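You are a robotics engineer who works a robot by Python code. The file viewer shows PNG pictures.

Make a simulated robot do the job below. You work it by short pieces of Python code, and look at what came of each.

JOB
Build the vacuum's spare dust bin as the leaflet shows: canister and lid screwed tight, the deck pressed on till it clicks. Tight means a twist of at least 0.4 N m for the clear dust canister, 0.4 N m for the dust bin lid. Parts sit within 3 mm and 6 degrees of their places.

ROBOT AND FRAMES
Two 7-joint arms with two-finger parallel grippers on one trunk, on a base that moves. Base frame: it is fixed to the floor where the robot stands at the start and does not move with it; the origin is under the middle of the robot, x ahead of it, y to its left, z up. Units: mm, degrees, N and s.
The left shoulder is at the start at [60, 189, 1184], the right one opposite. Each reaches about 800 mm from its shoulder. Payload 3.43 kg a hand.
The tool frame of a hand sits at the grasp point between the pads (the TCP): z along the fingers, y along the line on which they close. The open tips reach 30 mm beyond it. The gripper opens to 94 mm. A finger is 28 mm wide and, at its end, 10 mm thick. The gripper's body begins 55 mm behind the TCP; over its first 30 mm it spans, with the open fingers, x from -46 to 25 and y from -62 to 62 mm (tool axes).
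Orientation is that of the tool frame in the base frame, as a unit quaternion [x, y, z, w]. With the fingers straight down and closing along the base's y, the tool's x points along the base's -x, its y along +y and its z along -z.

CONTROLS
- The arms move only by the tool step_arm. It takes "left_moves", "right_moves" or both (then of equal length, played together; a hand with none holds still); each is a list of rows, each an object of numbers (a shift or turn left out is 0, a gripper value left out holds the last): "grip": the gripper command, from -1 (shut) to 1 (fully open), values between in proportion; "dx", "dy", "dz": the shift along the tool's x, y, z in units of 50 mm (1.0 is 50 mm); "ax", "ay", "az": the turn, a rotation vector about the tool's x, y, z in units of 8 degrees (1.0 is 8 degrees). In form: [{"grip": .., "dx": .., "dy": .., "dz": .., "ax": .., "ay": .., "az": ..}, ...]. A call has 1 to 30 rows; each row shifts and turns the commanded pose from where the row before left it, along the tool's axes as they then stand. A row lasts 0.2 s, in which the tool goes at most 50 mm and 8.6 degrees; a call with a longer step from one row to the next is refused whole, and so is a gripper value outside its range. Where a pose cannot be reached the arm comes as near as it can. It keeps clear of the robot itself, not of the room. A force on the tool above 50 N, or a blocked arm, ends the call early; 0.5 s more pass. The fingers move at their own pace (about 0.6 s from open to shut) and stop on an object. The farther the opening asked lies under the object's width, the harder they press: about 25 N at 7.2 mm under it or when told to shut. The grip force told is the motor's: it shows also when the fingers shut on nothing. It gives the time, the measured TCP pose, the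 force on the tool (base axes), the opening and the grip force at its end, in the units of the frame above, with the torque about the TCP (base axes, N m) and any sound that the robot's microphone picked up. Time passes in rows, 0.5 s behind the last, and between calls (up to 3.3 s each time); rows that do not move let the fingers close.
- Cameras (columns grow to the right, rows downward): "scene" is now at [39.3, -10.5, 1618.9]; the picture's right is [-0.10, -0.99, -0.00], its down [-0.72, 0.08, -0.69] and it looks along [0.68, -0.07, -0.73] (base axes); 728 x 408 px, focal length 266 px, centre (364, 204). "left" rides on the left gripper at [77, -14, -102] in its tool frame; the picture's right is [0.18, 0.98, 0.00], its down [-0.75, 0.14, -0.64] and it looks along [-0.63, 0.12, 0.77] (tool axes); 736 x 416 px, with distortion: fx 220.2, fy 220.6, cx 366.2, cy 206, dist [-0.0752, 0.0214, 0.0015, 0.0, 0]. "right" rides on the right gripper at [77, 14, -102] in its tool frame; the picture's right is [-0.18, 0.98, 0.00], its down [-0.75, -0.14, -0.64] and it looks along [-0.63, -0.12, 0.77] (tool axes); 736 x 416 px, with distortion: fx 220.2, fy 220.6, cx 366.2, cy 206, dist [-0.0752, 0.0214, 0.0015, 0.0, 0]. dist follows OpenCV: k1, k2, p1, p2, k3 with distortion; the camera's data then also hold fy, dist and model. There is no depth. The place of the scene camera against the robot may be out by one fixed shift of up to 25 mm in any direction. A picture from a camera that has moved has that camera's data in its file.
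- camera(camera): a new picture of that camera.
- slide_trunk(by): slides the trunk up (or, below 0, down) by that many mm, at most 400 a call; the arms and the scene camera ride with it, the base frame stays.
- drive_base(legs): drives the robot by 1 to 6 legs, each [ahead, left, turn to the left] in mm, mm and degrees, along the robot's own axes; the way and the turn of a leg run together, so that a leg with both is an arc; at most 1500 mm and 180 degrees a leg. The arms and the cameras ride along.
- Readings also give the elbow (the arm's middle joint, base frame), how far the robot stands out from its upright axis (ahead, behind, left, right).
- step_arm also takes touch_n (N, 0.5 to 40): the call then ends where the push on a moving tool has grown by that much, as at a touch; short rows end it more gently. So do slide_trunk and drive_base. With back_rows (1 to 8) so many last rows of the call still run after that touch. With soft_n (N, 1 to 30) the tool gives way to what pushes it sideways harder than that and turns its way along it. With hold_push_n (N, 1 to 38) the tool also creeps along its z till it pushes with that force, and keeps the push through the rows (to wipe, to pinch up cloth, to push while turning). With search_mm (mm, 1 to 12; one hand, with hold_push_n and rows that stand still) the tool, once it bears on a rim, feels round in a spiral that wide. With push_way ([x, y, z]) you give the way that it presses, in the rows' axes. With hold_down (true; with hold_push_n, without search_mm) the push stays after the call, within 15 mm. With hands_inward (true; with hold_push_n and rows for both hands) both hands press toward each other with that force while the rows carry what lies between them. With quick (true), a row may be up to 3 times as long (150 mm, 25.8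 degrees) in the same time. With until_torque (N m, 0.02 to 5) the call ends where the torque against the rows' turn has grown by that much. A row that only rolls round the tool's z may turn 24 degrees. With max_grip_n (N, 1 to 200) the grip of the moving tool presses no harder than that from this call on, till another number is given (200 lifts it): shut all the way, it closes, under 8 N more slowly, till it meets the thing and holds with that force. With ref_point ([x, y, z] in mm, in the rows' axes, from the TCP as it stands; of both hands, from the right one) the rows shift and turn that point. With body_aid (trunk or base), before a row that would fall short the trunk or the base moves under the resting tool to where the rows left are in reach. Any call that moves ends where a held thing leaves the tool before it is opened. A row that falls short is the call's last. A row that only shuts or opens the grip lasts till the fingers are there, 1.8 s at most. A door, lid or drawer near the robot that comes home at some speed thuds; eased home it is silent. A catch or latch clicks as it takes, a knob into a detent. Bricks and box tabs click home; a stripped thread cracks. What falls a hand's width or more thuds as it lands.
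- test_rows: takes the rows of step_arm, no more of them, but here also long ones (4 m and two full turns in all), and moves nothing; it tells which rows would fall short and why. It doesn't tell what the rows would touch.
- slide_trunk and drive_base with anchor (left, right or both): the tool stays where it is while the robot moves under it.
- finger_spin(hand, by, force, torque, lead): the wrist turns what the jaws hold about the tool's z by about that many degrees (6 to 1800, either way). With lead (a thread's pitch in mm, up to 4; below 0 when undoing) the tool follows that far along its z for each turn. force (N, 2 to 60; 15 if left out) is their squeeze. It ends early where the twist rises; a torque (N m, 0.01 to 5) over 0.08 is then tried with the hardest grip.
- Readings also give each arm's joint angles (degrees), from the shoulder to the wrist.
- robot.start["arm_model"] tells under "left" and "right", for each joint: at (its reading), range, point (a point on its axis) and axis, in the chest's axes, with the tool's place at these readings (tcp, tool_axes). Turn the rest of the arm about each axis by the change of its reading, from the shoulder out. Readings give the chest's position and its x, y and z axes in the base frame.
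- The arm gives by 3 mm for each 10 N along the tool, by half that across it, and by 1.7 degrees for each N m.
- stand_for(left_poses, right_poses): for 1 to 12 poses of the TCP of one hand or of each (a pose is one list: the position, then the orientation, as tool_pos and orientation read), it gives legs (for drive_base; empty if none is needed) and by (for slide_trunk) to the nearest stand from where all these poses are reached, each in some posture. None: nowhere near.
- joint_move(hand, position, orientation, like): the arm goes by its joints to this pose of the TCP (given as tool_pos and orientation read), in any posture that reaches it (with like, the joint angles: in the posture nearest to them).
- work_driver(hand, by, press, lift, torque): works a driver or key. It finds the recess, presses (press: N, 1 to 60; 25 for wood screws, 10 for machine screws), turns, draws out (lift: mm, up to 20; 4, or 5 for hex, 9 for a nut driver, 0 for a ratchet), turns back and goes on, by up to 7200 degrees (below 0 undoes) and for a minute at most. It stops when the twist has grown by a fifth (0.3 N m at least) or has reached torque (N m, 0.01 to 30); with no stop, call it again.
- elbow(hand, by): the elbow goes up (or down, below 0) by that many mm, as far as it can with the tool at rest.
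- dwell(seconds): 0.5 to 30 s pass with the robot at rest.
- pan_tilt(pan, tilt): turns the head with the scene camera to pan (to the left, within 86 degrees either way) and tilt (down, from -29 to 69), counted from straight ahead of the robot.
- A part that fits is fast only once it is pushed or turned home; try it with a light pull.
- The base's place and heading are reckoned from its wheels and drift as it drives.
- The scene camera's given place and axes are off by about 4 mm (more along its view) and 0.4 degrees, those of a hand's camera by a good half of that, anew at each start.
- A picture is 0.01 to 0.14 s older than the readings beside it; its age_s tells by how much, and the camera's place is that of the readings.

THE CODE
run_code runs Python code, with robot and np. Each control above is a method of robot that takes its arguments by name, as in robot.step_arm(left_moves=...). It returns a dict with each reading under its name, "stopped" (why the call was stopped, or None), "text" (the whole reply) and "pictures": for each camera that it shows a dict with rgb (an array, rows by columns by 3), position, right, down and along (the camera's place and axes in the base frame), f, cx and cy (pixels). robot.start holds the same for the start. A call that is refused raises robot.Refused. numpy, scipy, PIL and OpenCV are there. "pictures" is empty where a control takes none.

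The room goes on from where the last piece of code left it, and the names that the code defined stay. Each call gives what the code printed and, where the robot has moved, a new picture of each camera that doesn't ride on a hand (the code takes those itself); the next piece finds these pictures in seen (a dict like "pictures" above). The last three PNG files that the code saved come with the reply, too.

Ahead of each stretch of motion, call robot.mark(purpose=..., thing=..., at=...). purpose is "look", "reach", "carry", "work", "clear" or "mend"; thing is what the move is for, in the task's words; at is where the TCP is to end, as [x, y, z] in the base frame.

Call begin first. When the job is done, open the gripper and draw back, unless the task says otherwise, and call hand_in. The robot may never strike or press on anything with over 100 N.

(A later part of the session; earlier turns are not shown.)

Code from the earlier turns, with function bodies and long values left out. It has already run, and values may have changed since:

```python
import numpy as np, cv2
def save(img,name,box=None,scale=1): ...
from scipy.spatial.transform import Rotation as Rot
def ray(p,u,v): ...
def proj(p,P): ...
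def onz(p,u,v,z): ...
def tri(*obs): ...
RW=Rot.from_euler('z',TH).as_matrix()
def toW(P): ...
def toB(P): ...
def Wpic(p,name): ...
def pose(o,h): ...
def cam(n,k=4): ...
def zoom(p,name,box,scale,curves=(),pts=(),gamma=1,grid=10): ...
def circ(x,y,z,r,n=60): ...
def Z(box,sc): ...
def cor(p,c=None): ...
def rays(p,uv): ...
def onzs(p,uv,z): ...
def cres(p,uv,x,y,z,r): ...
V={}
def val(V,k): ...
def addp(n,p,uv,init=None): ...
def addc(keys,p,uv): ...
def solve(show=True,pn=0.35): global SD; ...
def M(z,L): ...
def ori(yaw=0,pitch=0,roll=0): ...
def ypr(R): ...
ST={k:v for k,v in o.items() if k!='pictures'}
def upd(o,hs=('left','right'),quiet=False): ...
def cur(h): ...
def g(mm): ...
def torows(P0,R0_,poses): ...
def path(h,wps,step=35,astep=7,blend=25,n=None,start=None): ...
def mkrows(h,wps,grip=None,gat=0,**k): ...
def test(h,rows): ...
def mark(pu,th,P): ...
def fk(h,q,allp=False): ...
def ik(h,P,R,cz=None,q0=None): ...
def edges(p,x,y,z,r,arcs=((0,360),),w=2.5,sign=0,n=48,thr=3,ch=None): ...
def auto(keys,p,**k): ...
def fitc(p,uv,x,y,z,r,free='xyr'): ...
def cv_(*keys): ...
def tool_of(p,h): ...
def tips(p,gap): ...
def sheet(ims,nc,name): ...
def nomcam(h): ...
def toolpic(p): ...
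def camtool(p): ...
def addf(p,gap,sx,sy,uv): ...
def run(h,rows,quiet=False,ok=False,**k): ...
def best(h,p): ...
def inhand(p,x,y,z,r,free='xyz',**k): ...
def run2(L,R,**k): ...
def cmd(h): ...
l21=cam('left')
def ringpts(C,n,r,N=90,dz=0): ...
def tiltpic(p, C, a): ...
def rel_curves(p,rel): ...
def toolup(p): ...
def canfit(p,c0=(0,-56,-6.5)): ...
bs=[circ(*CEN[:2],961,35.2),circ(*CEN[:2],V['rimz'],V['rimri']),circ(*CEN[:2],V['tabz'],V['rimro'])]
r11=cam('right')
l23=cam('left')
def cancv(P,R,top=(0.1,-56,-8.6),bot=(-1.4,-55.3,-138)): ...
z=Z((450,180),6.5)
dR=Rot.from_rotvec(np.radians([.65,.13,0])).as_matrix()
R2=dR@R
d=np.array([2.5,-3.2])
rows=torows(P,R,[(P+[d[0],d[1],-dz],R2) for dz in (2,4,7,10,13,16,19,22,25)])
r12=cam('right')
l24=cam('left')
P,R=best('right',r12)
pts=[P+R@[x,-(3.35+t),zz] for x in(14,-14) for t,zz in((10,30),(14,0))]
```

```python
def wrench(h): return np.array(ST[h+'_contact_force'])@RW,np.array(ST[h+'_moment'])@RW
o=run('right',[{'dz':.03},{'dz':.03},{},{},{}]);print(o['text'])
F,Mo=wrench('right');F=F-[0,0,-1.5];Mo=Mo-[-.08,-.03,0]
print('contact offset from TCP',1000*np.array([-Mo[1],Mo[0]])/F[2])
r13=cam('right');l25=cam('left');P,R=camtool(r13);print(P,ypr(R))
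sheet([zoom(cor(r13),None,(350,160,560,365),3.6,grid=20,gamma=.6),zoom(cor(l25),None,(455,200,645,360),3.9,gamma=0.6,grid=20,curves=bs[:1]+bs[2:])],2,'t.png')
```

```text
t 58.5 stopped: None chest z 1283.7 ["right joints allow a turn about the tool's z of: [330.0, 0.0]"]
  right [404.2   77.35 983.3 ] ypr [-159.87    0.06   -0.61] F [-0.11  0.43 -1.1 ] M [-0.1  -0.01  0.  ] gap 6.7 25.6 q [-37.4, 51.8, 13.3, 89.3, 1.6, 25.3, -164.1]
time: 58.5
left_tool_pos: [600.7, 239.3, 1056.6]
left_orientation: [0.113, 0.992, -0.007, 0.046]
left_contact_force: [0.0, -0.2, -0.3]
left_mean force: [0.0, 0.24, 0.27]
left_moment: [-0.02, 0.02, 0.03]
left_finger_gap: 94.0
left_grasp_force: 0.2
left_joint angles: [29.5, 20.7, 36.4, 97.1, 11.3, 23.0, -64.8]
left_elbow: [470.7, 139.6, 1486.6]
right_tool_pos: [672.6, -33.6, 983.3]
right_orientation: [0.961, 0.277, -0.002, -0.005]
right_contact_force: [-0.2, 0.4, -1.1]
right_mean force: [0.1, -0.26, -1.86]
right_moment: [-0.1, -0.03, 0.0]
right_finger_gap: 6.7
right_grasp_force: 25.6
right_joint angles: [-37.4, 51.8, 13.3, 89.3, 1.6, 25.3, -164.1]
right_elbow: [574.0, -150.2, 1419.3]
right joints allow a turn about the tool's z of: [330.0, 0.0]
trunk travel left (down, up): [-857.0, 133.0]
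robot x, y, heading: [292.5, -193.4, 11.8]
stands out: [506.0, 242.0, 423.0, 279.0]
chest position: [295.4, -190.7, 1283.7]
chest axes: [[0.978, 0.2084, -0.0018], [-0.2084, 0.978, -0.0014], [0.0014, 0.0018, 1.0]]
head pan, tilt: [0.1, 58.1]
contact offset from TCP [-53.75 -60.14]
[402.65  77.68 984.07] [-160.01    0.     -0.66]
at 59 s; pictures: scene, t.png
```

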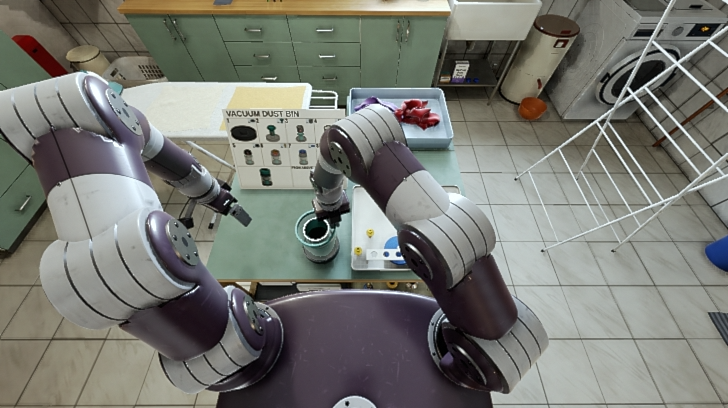

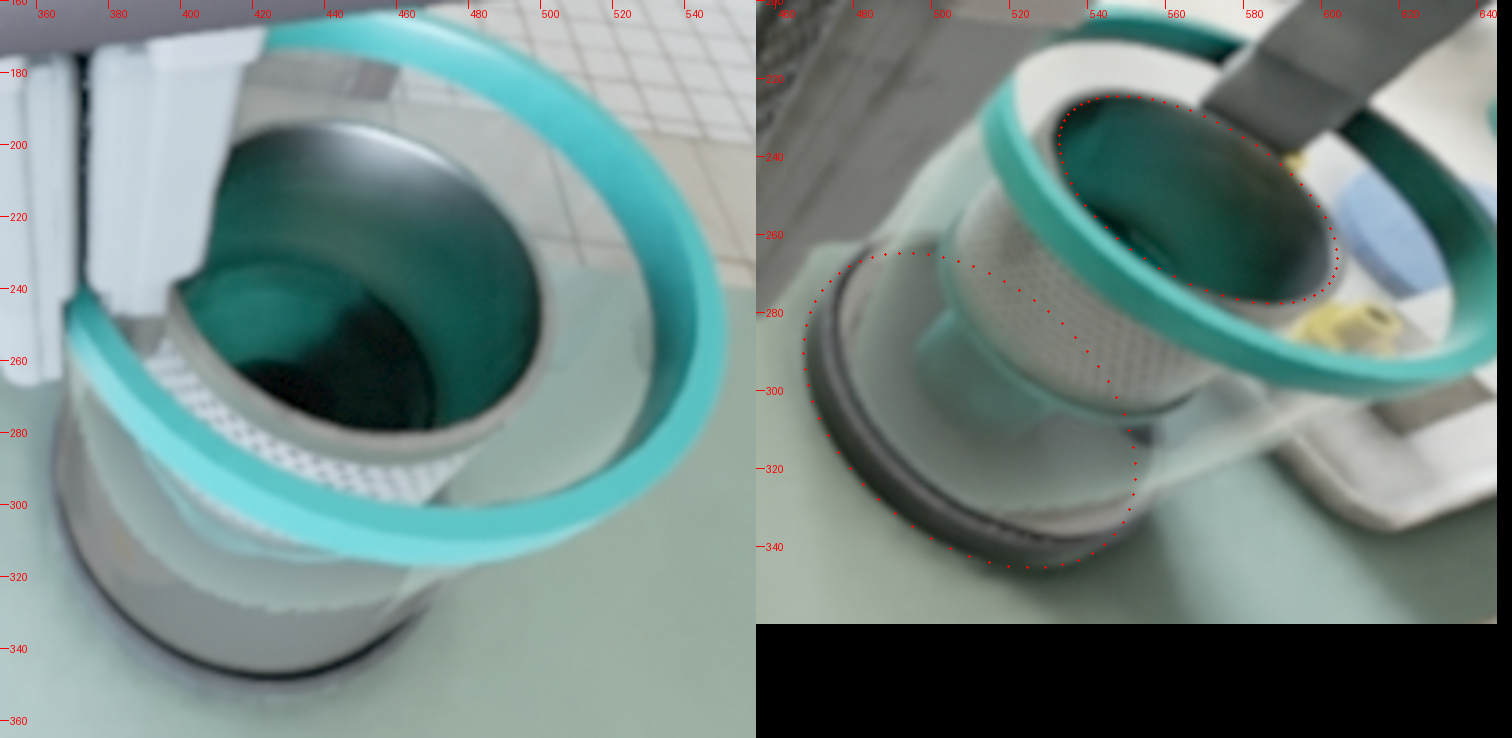

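```python
for p,zz in((r11,851.5),(r12,849),(r13,846)):
    P,R=camtool(p)
    a2,ra=inhand(p,*(P+R@[0,-55.2,138.5]),58.4,free='xy',arcs=((-90,45),),sign=-1,w=2.5,n=72)
    uv=edges(p,a2[0]+(2 if p is r11 else 0),a2[1]-(1 if p is r11 else 0),842,60.3,arcs=((-85,40),),sign=1,w=2.5,n=72,thr=1.5)
    fb=fitc(p,uv,383,133,842,60.3,'xy');print('base',fb,'d',fb[0][:2]-a2[:2])
zoom(cor(r13),'r.png',(355,260,480,365),11,grid=20,gamma=.6,curves=[circ(*fb[0][:3],63)])
zoom(cor(l25),'l.png',(460,255,570,355),11,gamma=0.55,grid=20)
s7=cam('scene');zoom(cor(s7),'s.png',(290,205,350,270),16,gamma=0.7,grid=20)
```

```text
fit (array([380.29, 134.45, 851.2 ,  58.4 ]), 0.1, 27) in tool [ -0.05 -54.92 138.5 ]
base (array([382.13, 133.21, 842.  ,  60.3 ]), 0.41, 25) d [ 1.84 -1.24]
fit (array([384.04, 132.36, 849.47,  58.4 ]), 0.26, 26) in tool [ -0.1  -55.26 138.5 ]
base (array([383.56, 132.08, 842.  ,  60.3 ]), 0.56, 25) d [-0.48 -0.27]
fit (array([383.18, 131.18, 846.22,  58.4 ]), 0.25, 27) in tool [  0.   -55.34 138.5 ]
base (array([383.37, 130.88, 842.  ,  60.3 ]), 0.53, 25) d [ 0.19 -0.31]
at 59 s; pictures: r.png, l.png, s.png
```

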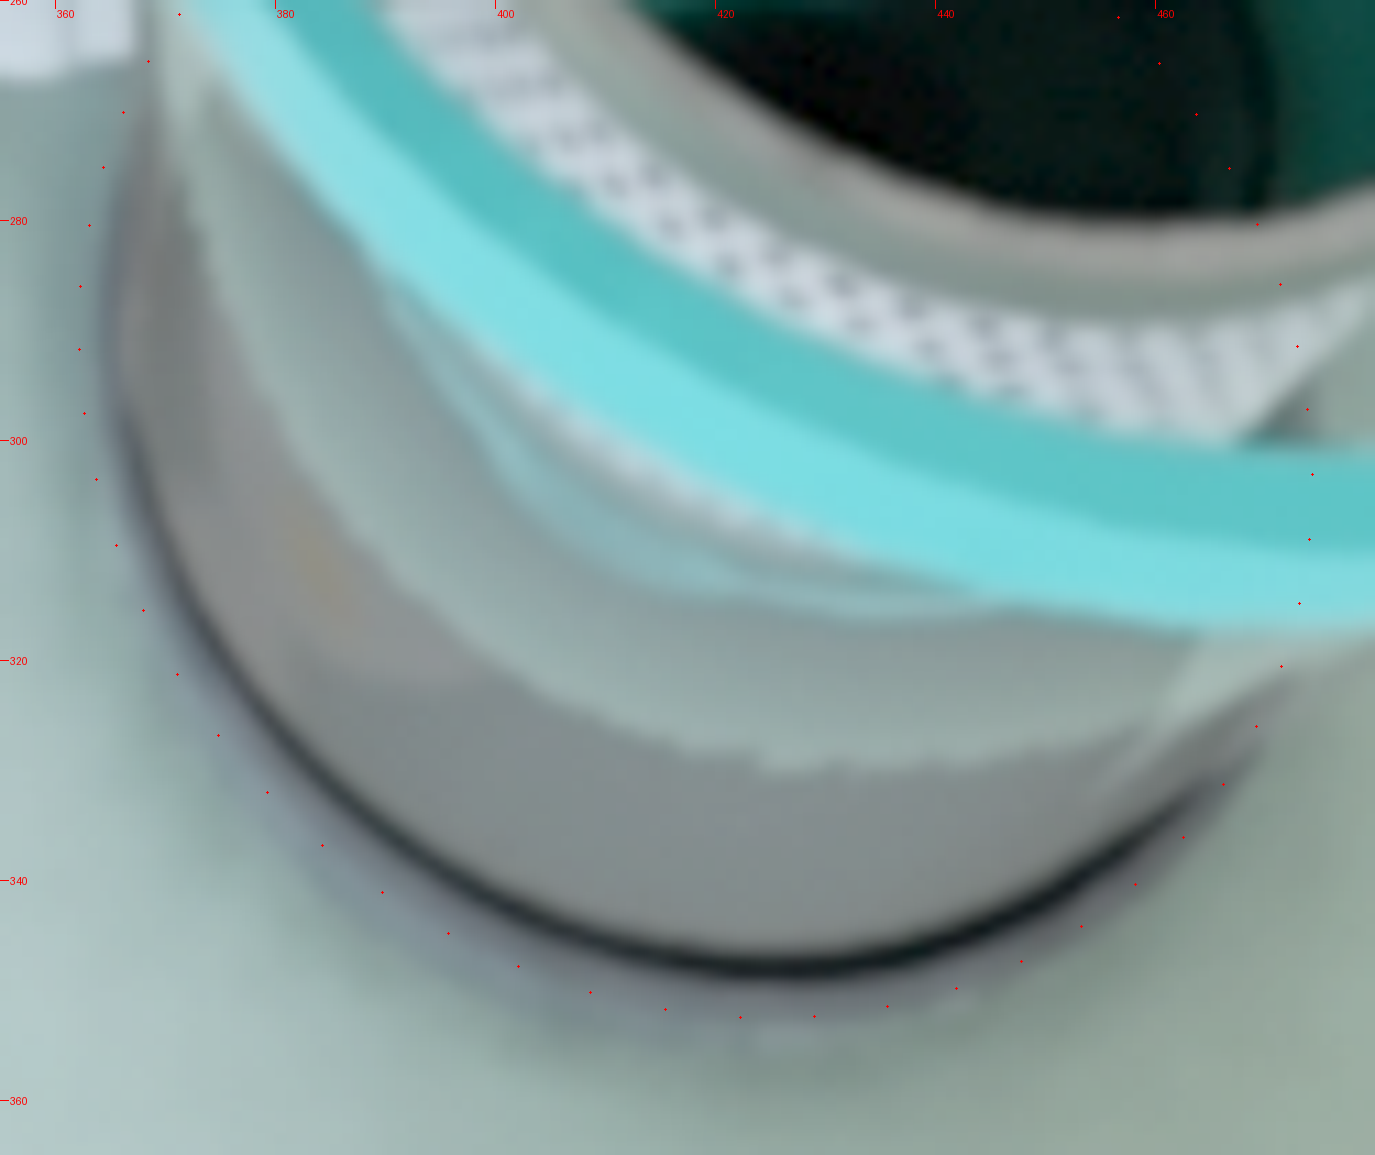

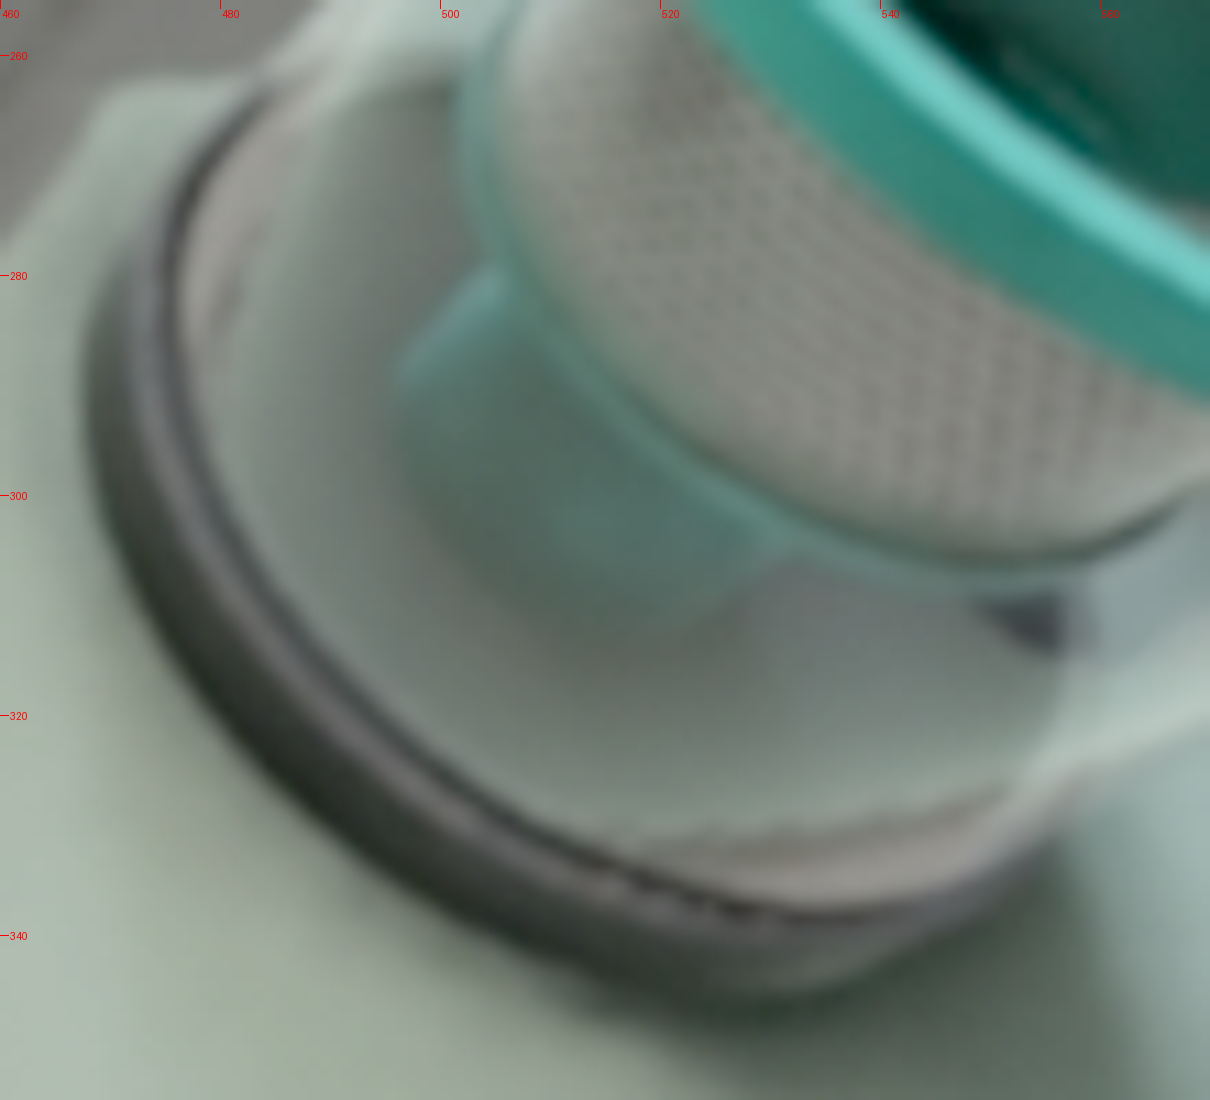

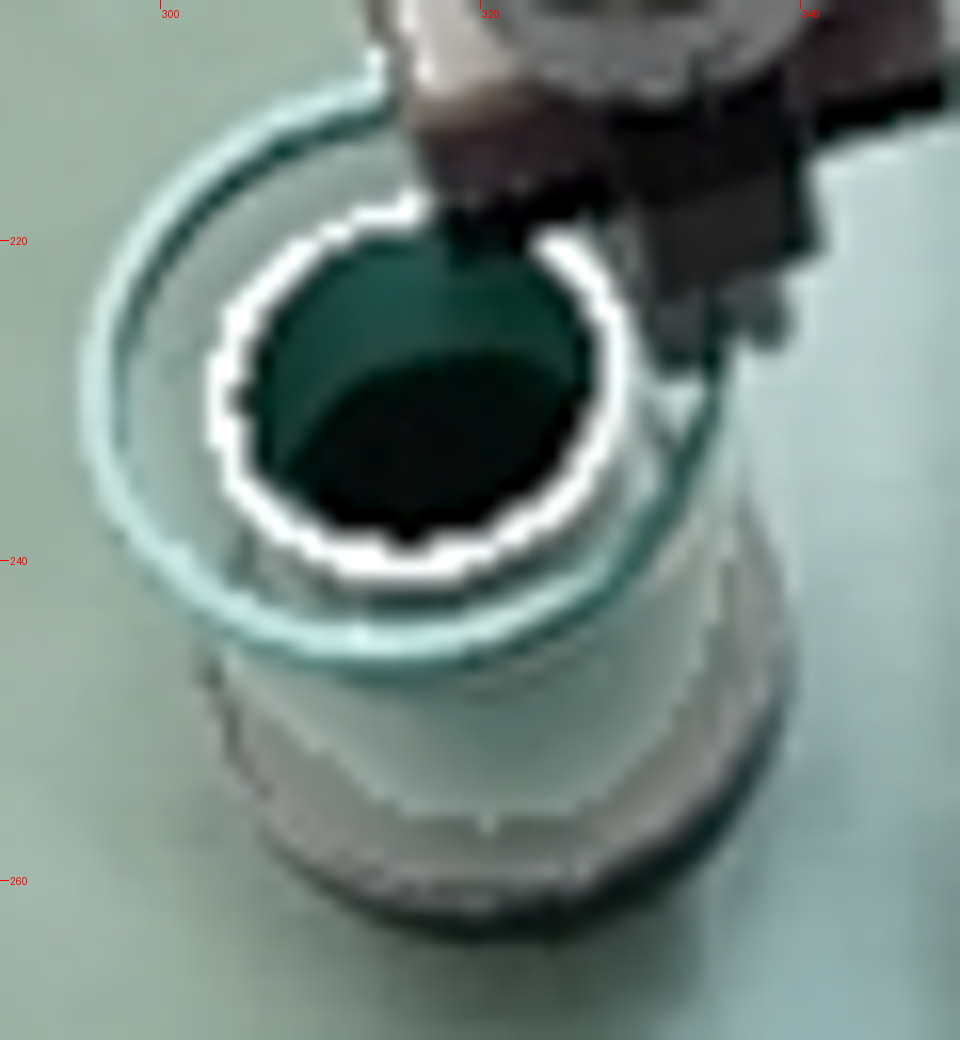

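```python
P,R=best('right',r13)
rows=torows(P,R,[(P+[0,.2,-dz],R) for dz in np.arange(1,12)*1.6])
o=run('right',rows,touch_n=5)
r14=cam('right');l26=cam('left');P,R=camtool(r14);print(P,ypr(R))
sheet([zoom(cor(r14),None,(350,160,560,365),3.6,grid=20,gamma=.6),zoom(cor(l26),None,(455,200,645,360),3.9,gamma=0.6,grid=20,curves=bs[:1]+bs[2:])],2,'t.png')
```

```text
t 60.9 stopped: stopped in row 9 (right hand): the force on the tool changed by as much as was asked; the commanded pose now lies on the row's line, as far along as the tool got chest z 1283.7 ["right joints allow a turn about the tool's z of: [330.0, 0.0]", "stopped in row 9 (right hand): the force on the tool changed by as much as was asked; the commanded pose now lies on the row's line, as far along as the tool got"]
  right [405.08  78.6  972.8 ] ypr [-159.87   -0.03   -0.94] F [-0.37  0.18  0.4 ] M [-0.01  0.02  0.01] gap 6.7 24.3 q [-37.4, 53.3, 13.6, 88.2, 2.0, 24.6, -164.5]
[403.56  78.4  973.41] [-159.94    0.06   -0.89]
at 61 s; pictures: scene, t.png
```

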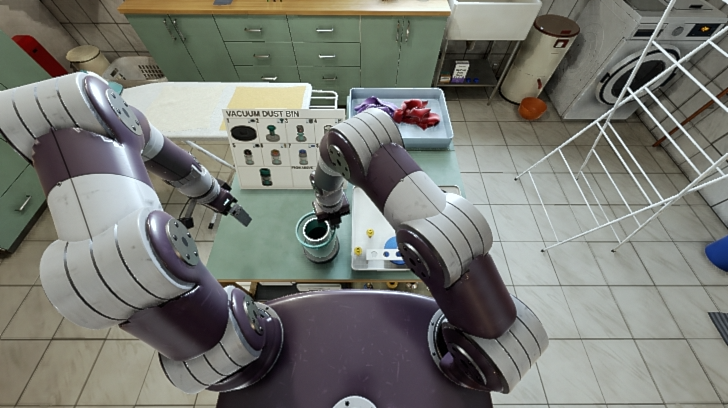

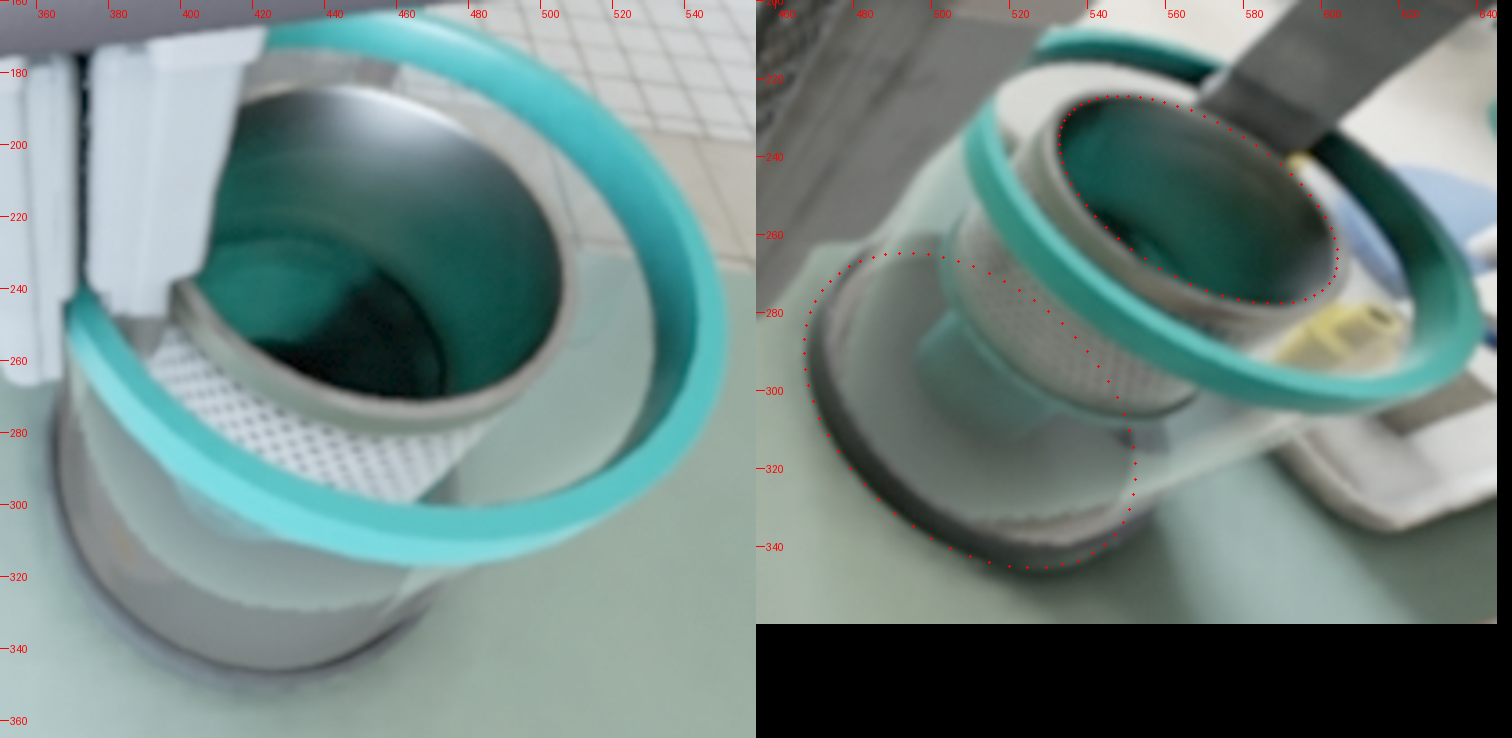

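```python
REF=[0.0,-56.2,8.6]
def axis_torque(h,ref):
    P,R=cur(h);F,Mo=wrench(h);r=-(R@np.array(ref))/1000;return (Mo+np.cross(r,F))[2]
def turnrows(h,angs):
    P,R=cur(h);a=R.T@[0,0,-1.]
    return [dict(ax=float(a[0]*t/8),ay=float(a[1]*t/8),az=float(a[2]*t/8)) for t in angs]
def endpos(h,ref,ang):
    P,R=cur(h);c=P+R@np.array(ref);return c+Rot.from_euler('z',-ang,degrees=True).apply(P-c)
mark('work','clear dust canister',endpos('right',REF,160))
o=run('right',turnrows('right',[0,0,3,6]+[8.4]*18),ref_point=REF,hold_push_n=12,until_torque=0.45)
print('axis torque',axis_torque('right',REF),'centre',cur('right')[0]+cur('right')[1]@REF)
r15=cam('right');l27=cam('left');P,R=camtool(r15);print(P,ypr(R))
sheet([zoom(cor(r15),None,(350,160,560,365),3.6,grid=20,gamma=.6),zoom(cor(l27),None,(455,200,645,360),3.9,gamma=0.6,grid=20,curves=bs[:1]+bs[2:])],2,'t.png')
```

```text
t 65.8 stopped: None chest z 1283.6 ["right joints allow a turn about the tool's z of: [150.0, -180.0]"]
  right [348.99 175.72 969.7 ] ypr [40.07 -0.35 -0.98] F [ 0.71 -0.97  9.7 ] M [-0.12  0.23  0.01] gap 6.7 24.8 q [-51.9, 57.7, 12.6, 78.7, -1.6, 31.5, 13.3]
axis torque 0.014363462045402004 centre [385.22 132.58 962.06]
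[348.94 175.64 971.21] [39.94 -0.48 -0.95]
at 66 s; pictures: scene, t.png
```

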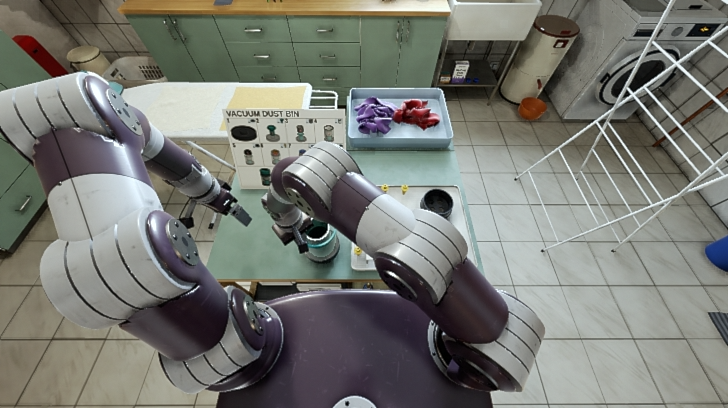

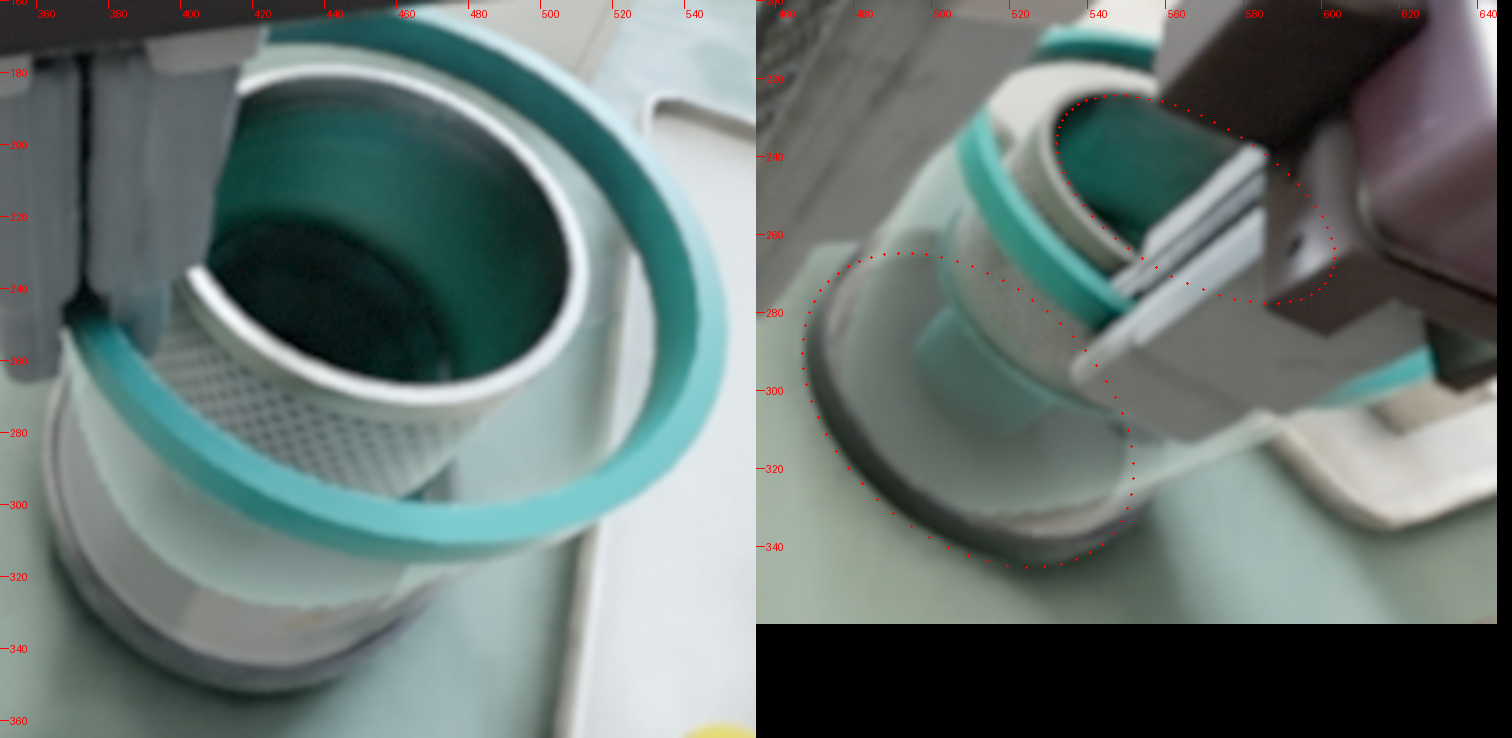

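```python
mark('work','clear dust canister',endpos('right',REF,148))
o=run('right',turnrows('right',[4]+[5]*29),ref_point=REF,hold_push_n=17,until_torque=0.55)
print('axis torque',axis_torque('right',REF),'centre',cur('right')[0]+cur('right')[1]@REF)
r16=cam('right');l28=cam('left');P,R=camtool(r16);print(P,ypr(R))
sheet([zoom(cor(r16),None,(350,160,560,365),3.6,grid=20,gamma=.6),zoom(cor(l28),None,(455,200,645,360),3.9,gamma=0.6,grid=20,curves=bs[:1]+bs[2:])],2,'t.png')
```

```text
t 72.2 stopped: None chest z 1283.9 ["right joints allow a turn about the tool's z of: [20.0, -310.0]"]
  right [439.46 116.16 967.9 ] ypr [-108.85   -0.91   -1.03] F [-1.67 -0.16 14.9 ] M [ 0.18 -0.06  0.1 ] gap 6.7 25.1 q [-38.0, 60.6, 12.4, 72.1, 2.5, 34.6, 144.7]
axis torque 0.06114034605174785 centre [386.18 134.47 960.31]
[439.75 114.76 968.87] [-108.84   -1.04   -1.  ]
at 72 s; pictures: scene, t.png
```

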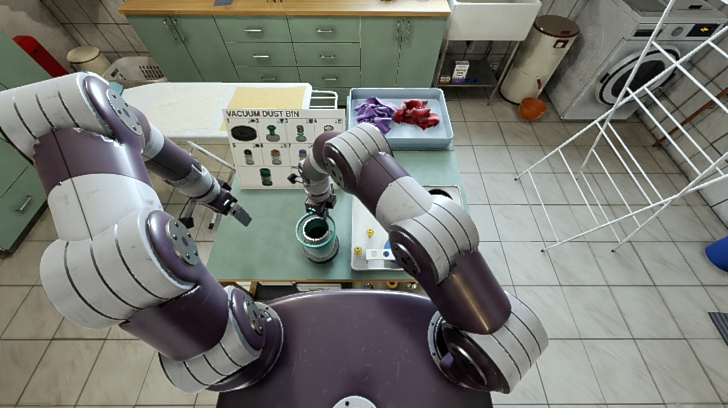

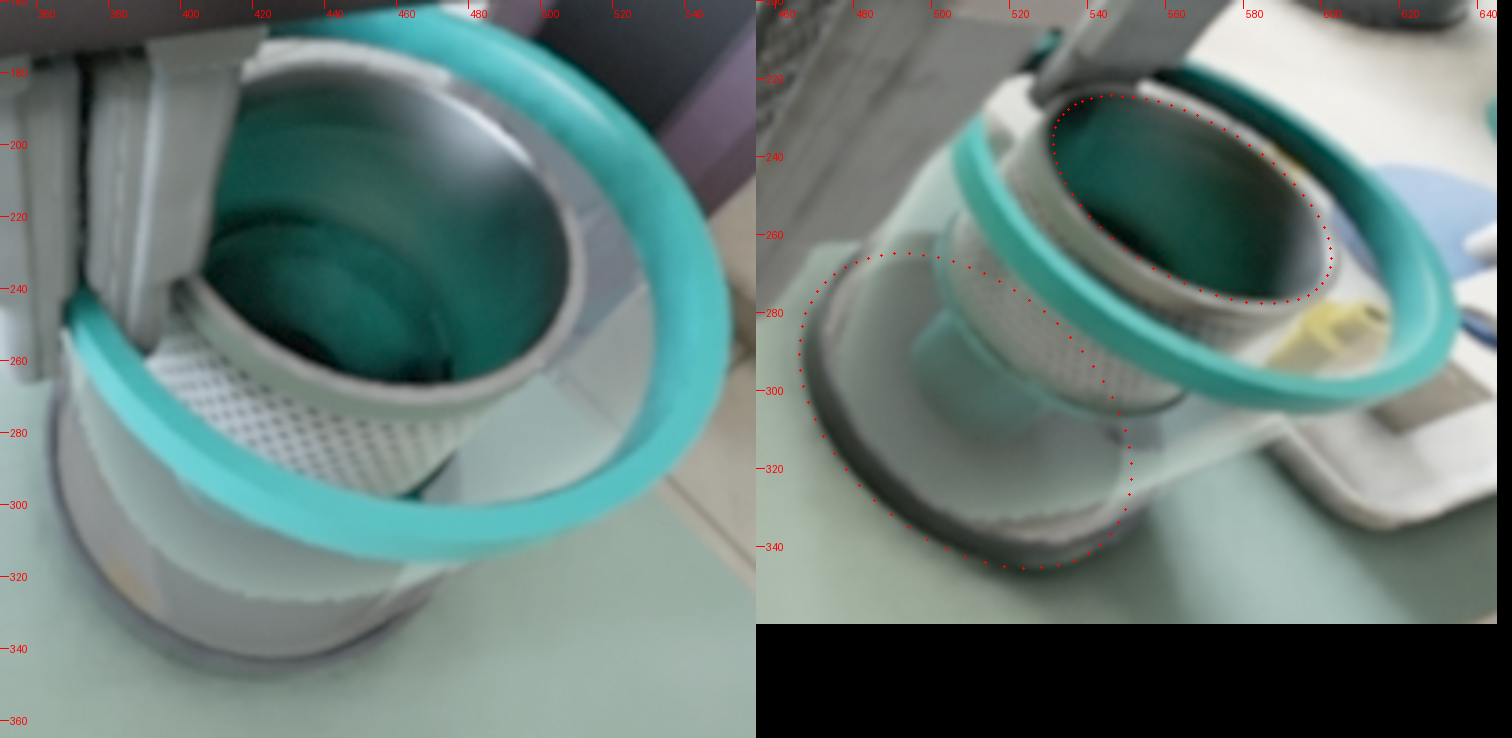

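```python
mark('work','clear dust canister',endpos('right',REF,22))
o=run('right',turnrows('right',[3,4,4,4,4,3]),ref_point=REF,hold_push_n=17,until_torque=0.5)
print('axis torque',axis_torque('right',REF),'centre',cur('right')[0]+cur('right')[1]@REF)
r17=cam('right');l29=cam('left');P,R=camtool(r17);print(P,ypr(R))
sheet([zoom(cor(p),None,(380,230,500,330),6,grid=20,gamma=.9) for p in(r16,r17)]+[zoom(cor(p),None,(490,235,610,335),6,gamma=0.9,grid=20) for p in(l28,l29)],2,'t.png')
```

```text
t 73.8 stopped: None chest z 1283.9 ["right joints allow a turn about the tool's z of: [0.0, -340.0]"]
  right [428.57  96.7  967.2 ] ypr [-130.7    -1.39   -0.77] F [-0.66  0.24 15.4 ] M [ 0.2  -0.13  0.09] gap 6.7 25.6 q [-37.1, 56.4, 15.3, 77.8, 2.1, 29.4, 166.1]
axis torque 0.0759024434214461 centre [386.   133.57 959.36]
[426.68  95.41 968.95] [-130.79   -1.23   -0.73]
at 74 s; pictures: scene, t.png
```

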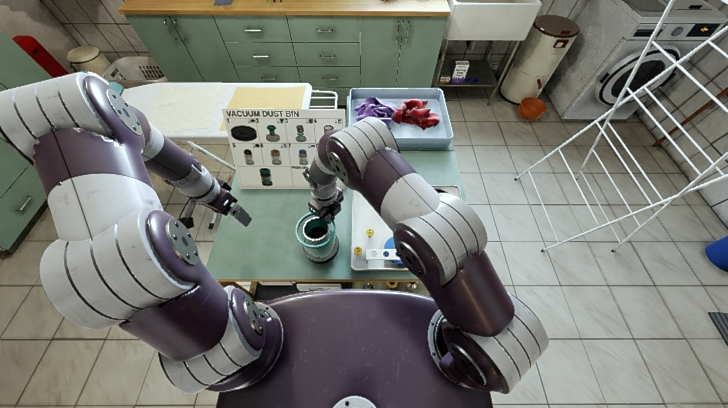

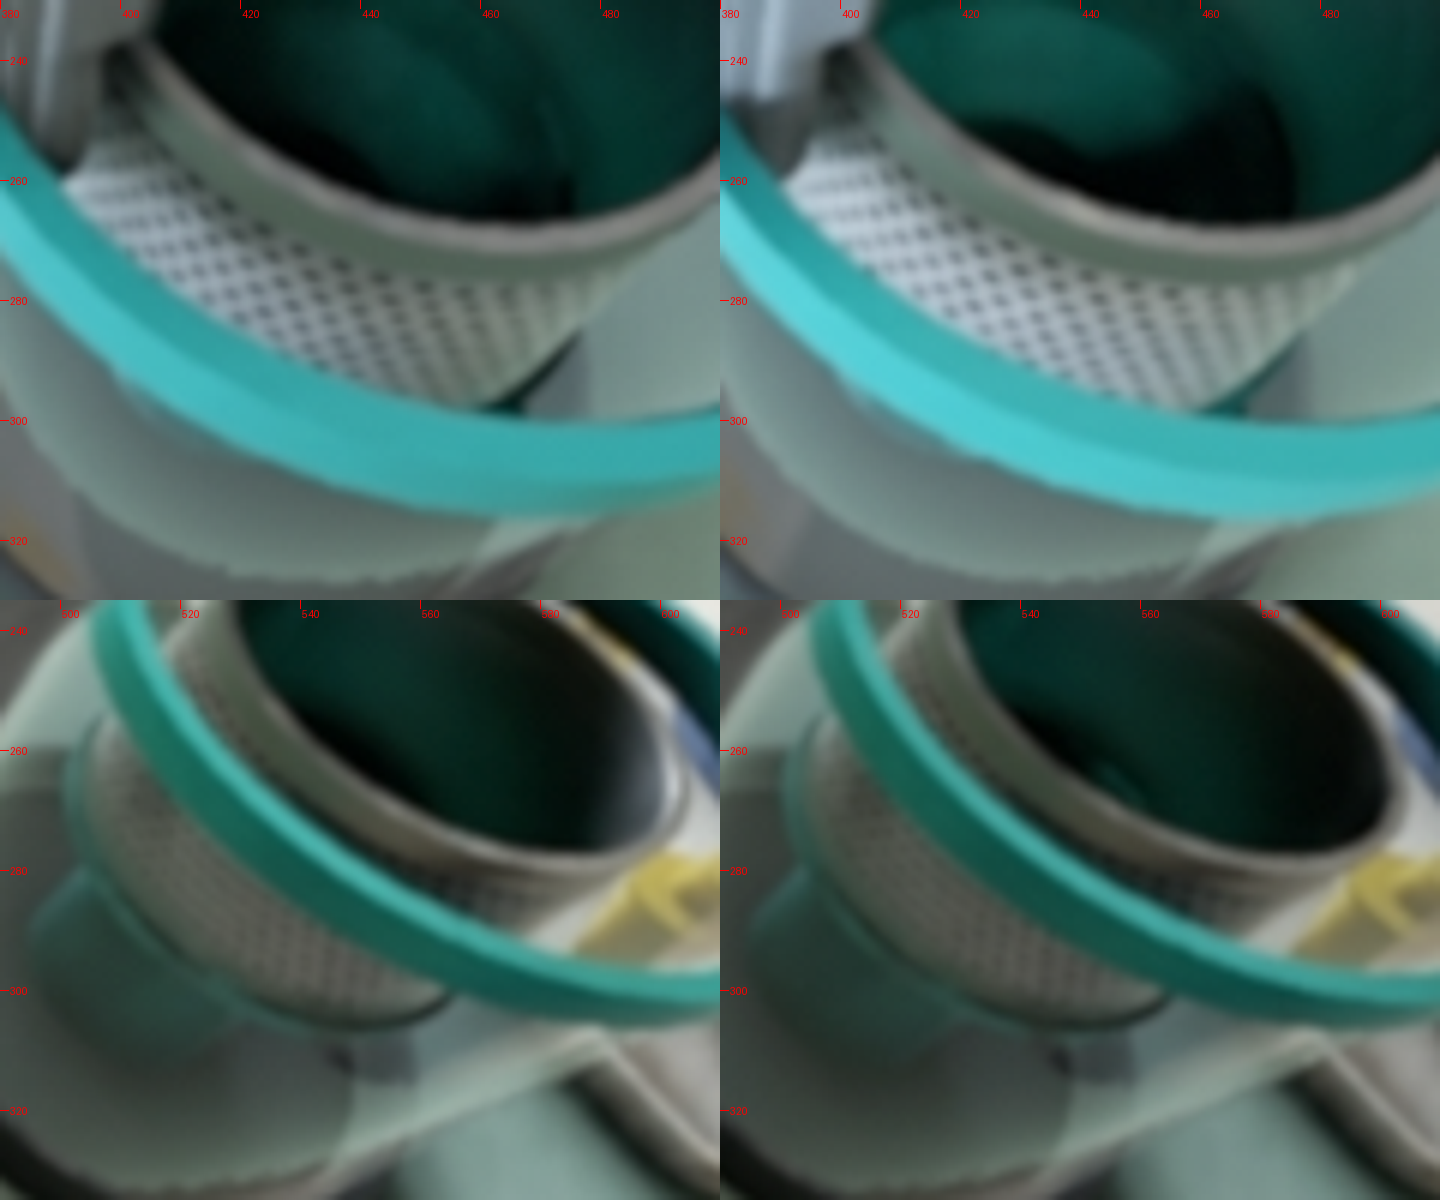

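```python
C0=np.array([385.0,133.3,0]);Rn=ori(110);Tn=C0+56.3*Rn[:,1]
mark('work','clear dust canister',Tn+[0,0,969])
run('right',[{'dz':-.09},{'grip':g(13)}])
r18=cam('right');P,R=best('right',r18)
f,rel=inhand(r18,385,133.3,961.5,V['canro'],free='xyz',arcs=((90,200),),sign=1,w=4,n=72,ch=(1,-.5,0))
yw=ypr(R)[0];Ru=ori(yw);Pu=C0+56.3*Ru[:,1]
print(P,Pu)
zoom(cor(r18),'r.png',(350,150,570,365),5,grid=20,gamma=.7,curves=[circ(*f)])
```

```text
t 74.7 stopped: None chest z 1284.3 ["right joints allow a turn about the tool's z of: [0.0, -340.0]"]
  right [427.78  94.93 964.8 ] ypr [-130.85   -0.41   -0.69] F [-0.13  0.84  0.  ] M [-0.04 -0.03  0.03] gap 12.3 0.1 q [-37.2, 56.6, 15.4, 77.8, 1.7, 29.8, 166.6]
fit (array([383.79, 133.03, 960.97,  60.38]), 0.13, 20) in tool [  0.81 -57.28   5.8 ]
[427.19  94.89 965.38] [427.58  96.47   0.  ]
at 75 s; pictures: scene, r.png
```

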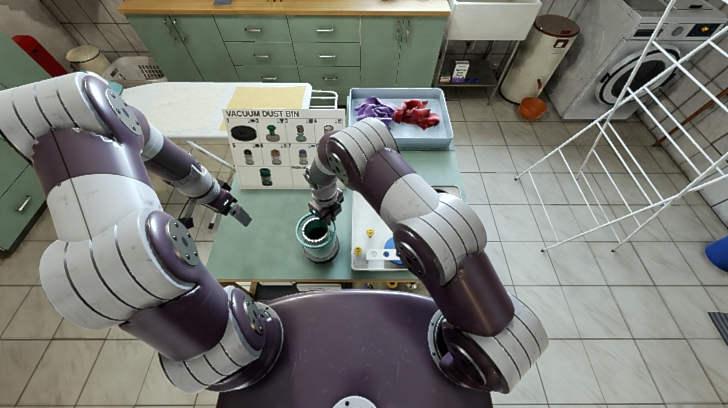

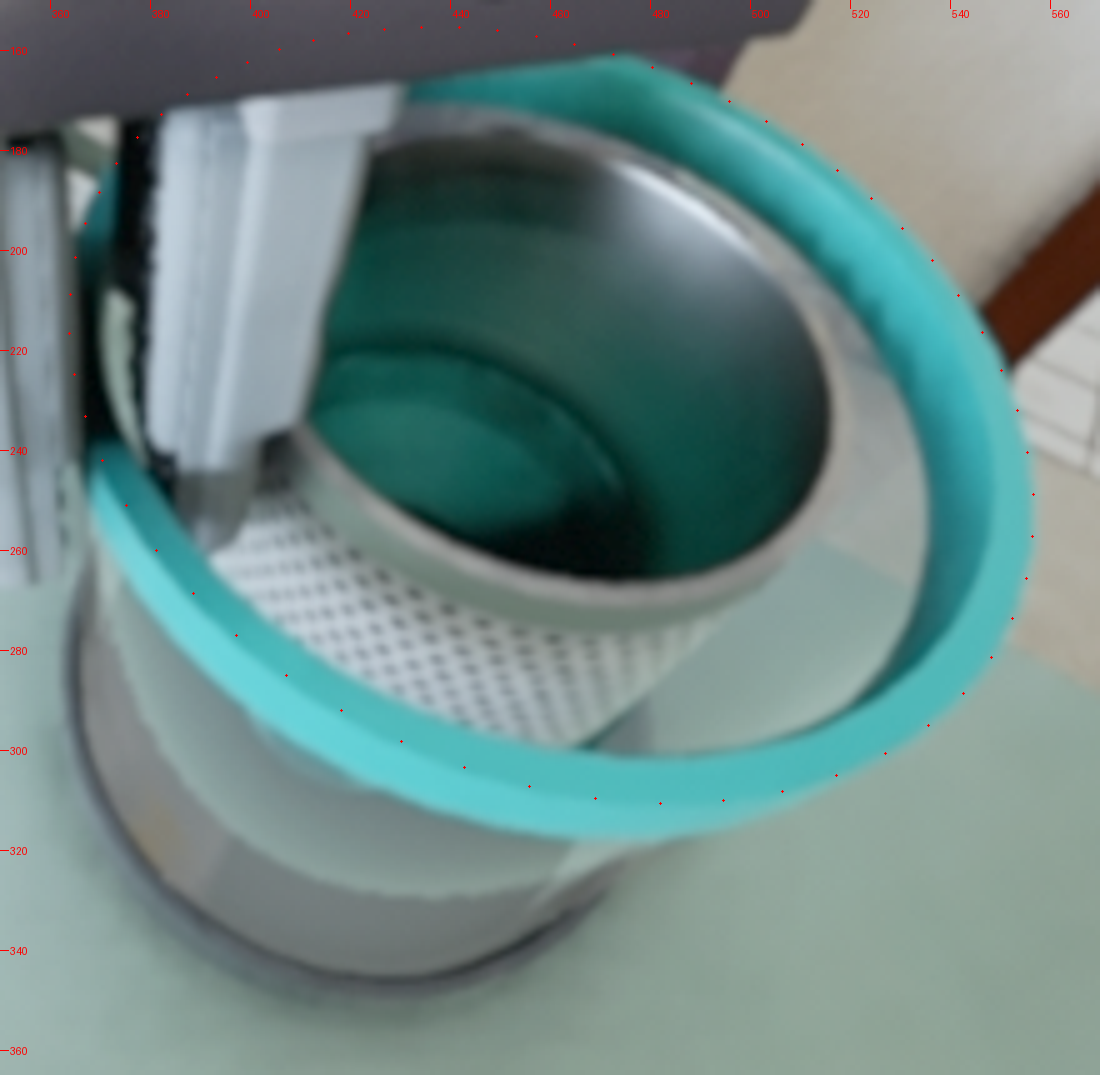

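```python
C0=np.array([384.2,133.2,0]);Pu=C0+56.5*Ru[:,1];Tn=C0+56.5*Rn[:,1]
run('right',torows(P,R,[(P+[0,0,12],R),(P+[0,0,28],R),(Pu+[0,0,1003],Ru)]),quiet=True)
tot=110-yw;w=np.array([.4,.8]+[1]*12+[.8,.4]);w=w/w.sum()*tot
run('right',[{'az':float(-a/8)} for a in w],ref_point=[0,-56.5,0])
r19=cam('right');P,R=camtool(r19);print(P,ypr(R))
f,rel=inhand(r19,384.2,133.2,961,V['canri'],free='xy',arcs=((-30,90),),sign=1,w=4,n=72)
zoom(cor(r19),'r.png',(340,170,560,365),5,grid=20,gamma=.7,curves=[circ(*f),circ(*f[:3],V['canro'])])
```

```text
Traceback (most recent call last):
  File "code52", line 5, in <module>
    run('right',[{'az':float(-a/8)} for a in w],ref_point=[0,-56.5,0])
    ~~~^^^^^^^^^^^^^^^^^^^^^^^^^^^^^^^^^^^^^^^^^^^^^^^^^^^^^^^^^^^^^^^
  File "code17", line 3, in run
    o=robot.step_arm(**{h+'_moves':rows},**k);upd(o,(h,),quiet and not o['stopped'])
Refused: row 2 steps farther than a row can; nothing moved
at 76 s; pictures: scene
```

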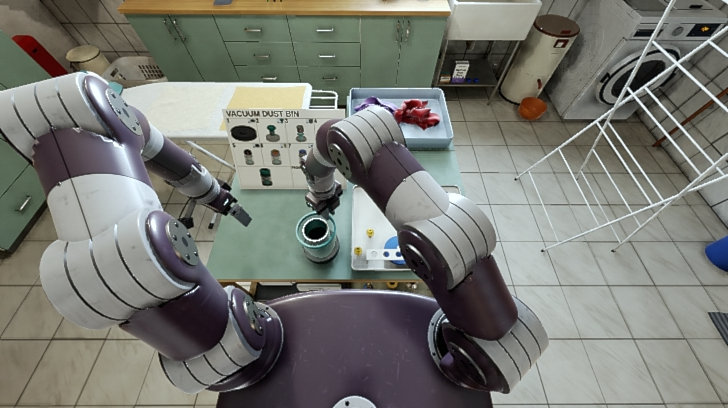

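```python
P,R=cur('right');yw=ypr(R)[0];u=np.cumsum(w)/w.sum()
rows=torows(P,R,[(P+(Tn+[0,0,1003]-P)*a,ori(yw+(110-yw)*a)) for a in u])
run('right',rows,quick=True)
r19=cam('right');P,R=camtool(r19);print(P,ypr(R))
f,rel=inhand(r19,384.2,133.2,961,V['canri'],free='xy',arcs=((-30,90),),sign=1,w=4,n=72)
zoom(cor(r19),'r.png',(340,170,560,365),5,grid=20,gamma=.7,curves=[circ(*f),circ(*f[:3],V['canro'])])
```

```text
t 79.1 stopped: None chest z 1284.3 ["right joints allow a turn about the tool's z of: [230.0, -110.0]"]
  right [ 331.89  113.72 1002.8 ] ypr [110.48  -0.11   0.2 ] F [-0.47 -1.23  0.  ] M [0.01 0.01 0.02] gap 12.3 0.0 q [-48.0, 41.1, 23.0, 91.7, 0.0, 24.4, -62.4]
[ 331.16  114.27 1004.66] [110.35  -0.2    0.3 ]
fit (array([384.04, 133.31, 961.  ,  55.57]), 0.1, 24) in tool [  0.39 -56.43  43.36]
at 79 s; pictures: scene, r.png
```

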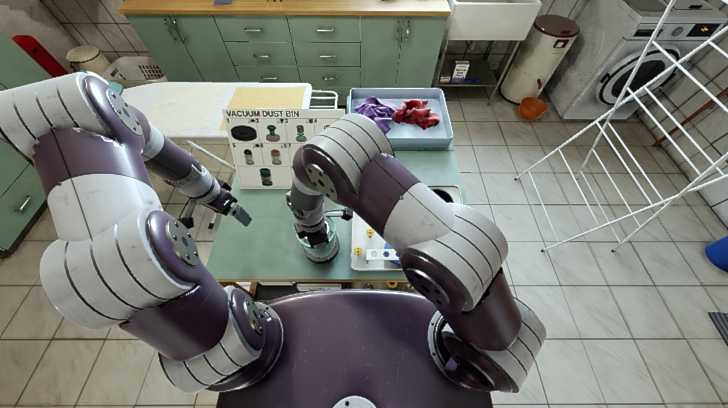

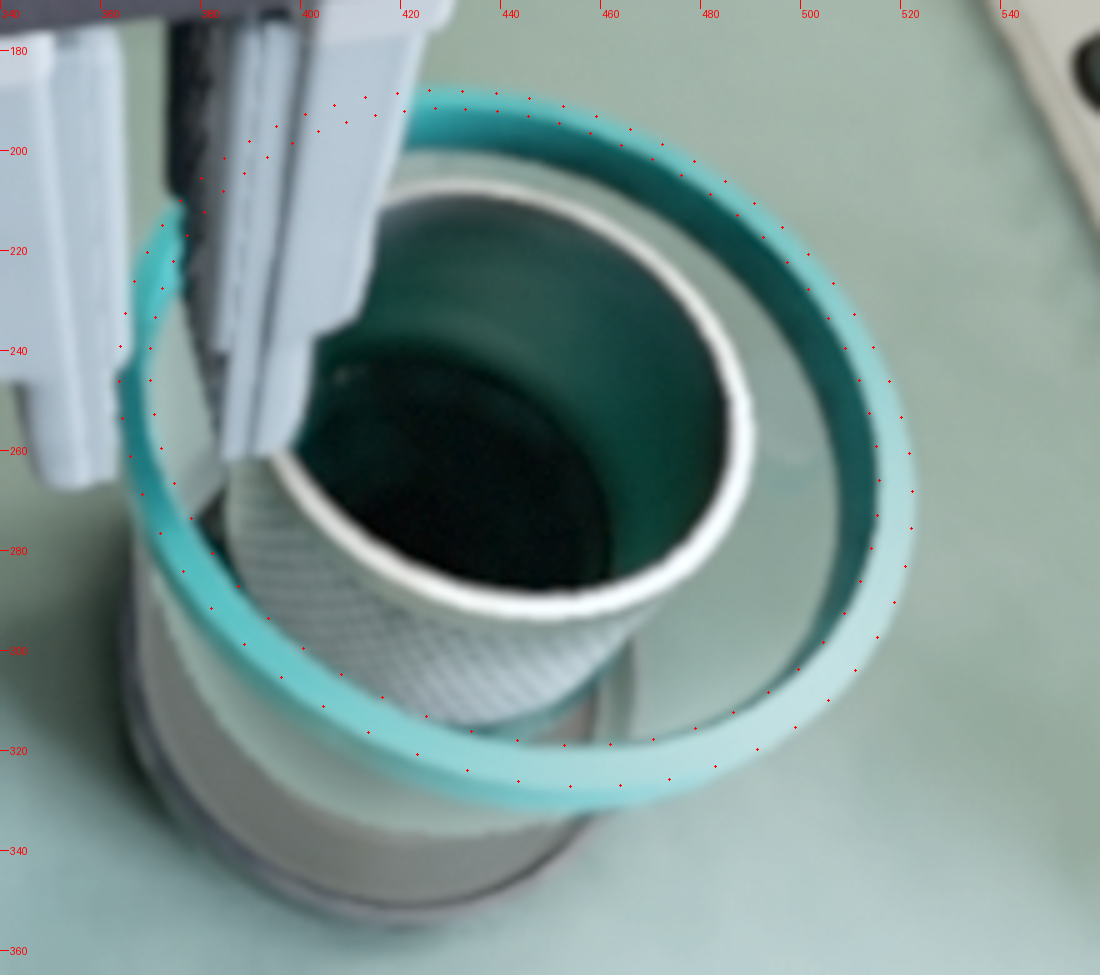

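```python
P,R=best('right',r19);T=np.array([384.3,133.1,0])+56.6*ori(110.4)[:,1]
o=run('right',torows(P,R,[(T+[0,0,zz],ori(110.4)) for zz in (999,994,989,984,979,974,969.5)]),touch_n=5)
assert not o['stopped']
run('right',[{'grip':-1}])
r20=cam('right');l30=cam('left')
REF=[0.3,-56.3,8.5]
mark('work','clear dust canister',endpos('right',REF,60))
o=run('right',turnrows('right',[0,0,0,2,3]+[4]*25),ref_point=REF,hold_push_n=17,until_torque=0.5)
print('axis torque',axis_torque('right',REF),'centre',cur('right')[0]+cur('right')[1]@REF)
r21=cam('right');l31=cam('left');P,R=camtool(r21);print(P,ypr(R))
sheet([zoom(cor(p),None,(350,160,560,365),3.2,grid=20,gamma=.7) for p in(r20,r21)]+[zoom(cor(p),None,(455,200,645,360),3.5,gamma=0.7,grid=20) for p in(l30,l31)],2,'t.png')
```

```text
t 81.0 stopped: None chest z 1284.3 ["right joints allow a turn about the tool's z of: [230.0, -110.0]"]
  right [331.84 113.02 969.1 ] ypr [110.23  -0.11   0.2 ] F [ 0.81  0.44 -0.5 ] M [-0.   -0.02 -0.02] gap 12.3 0.1 q [-47.9, 46.1, 24.2, 88.7, 0.0, 21.1, -62.3]
t 81.6 stopped: None chest z 1284.3 ["right joints allow a turn about the tool's z of: [230.0, -110.0]"]
  right [331.68 112.75 969.2 ] ypr [110.33   0.06  -0.1 ] F [-0.01  0.41 -1.2 ] M [-0.05 -0.14  0.01] gap 6.1 25.1 q [-47.8, 45.8, 24.4, 89.0, 0.4, 20.5, -62.8]
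t 88.0 stopped: None chest z 1282.7 ["right joints allow a turn about the tool's z of: [120.0, -210.0]"]
  right [380.44 190.39 968.3 ] ypr [ 5.92 -0.02 -0.11] F [-3.19  0.88 18.4 ] M [-0.17 -0.06  0.26] gap 6.2 25.2 q [-49.7, 61.3, 14.3, 66.6, 0.0, 37.8, 43.9]
axis torque 0.4336988891843023 centre [385.94 134.34 959.91]
[380.77 190.24 969.14] [ 5.88 -0.06 -0.08]
at 88 s; pictures: scene, t.png
```

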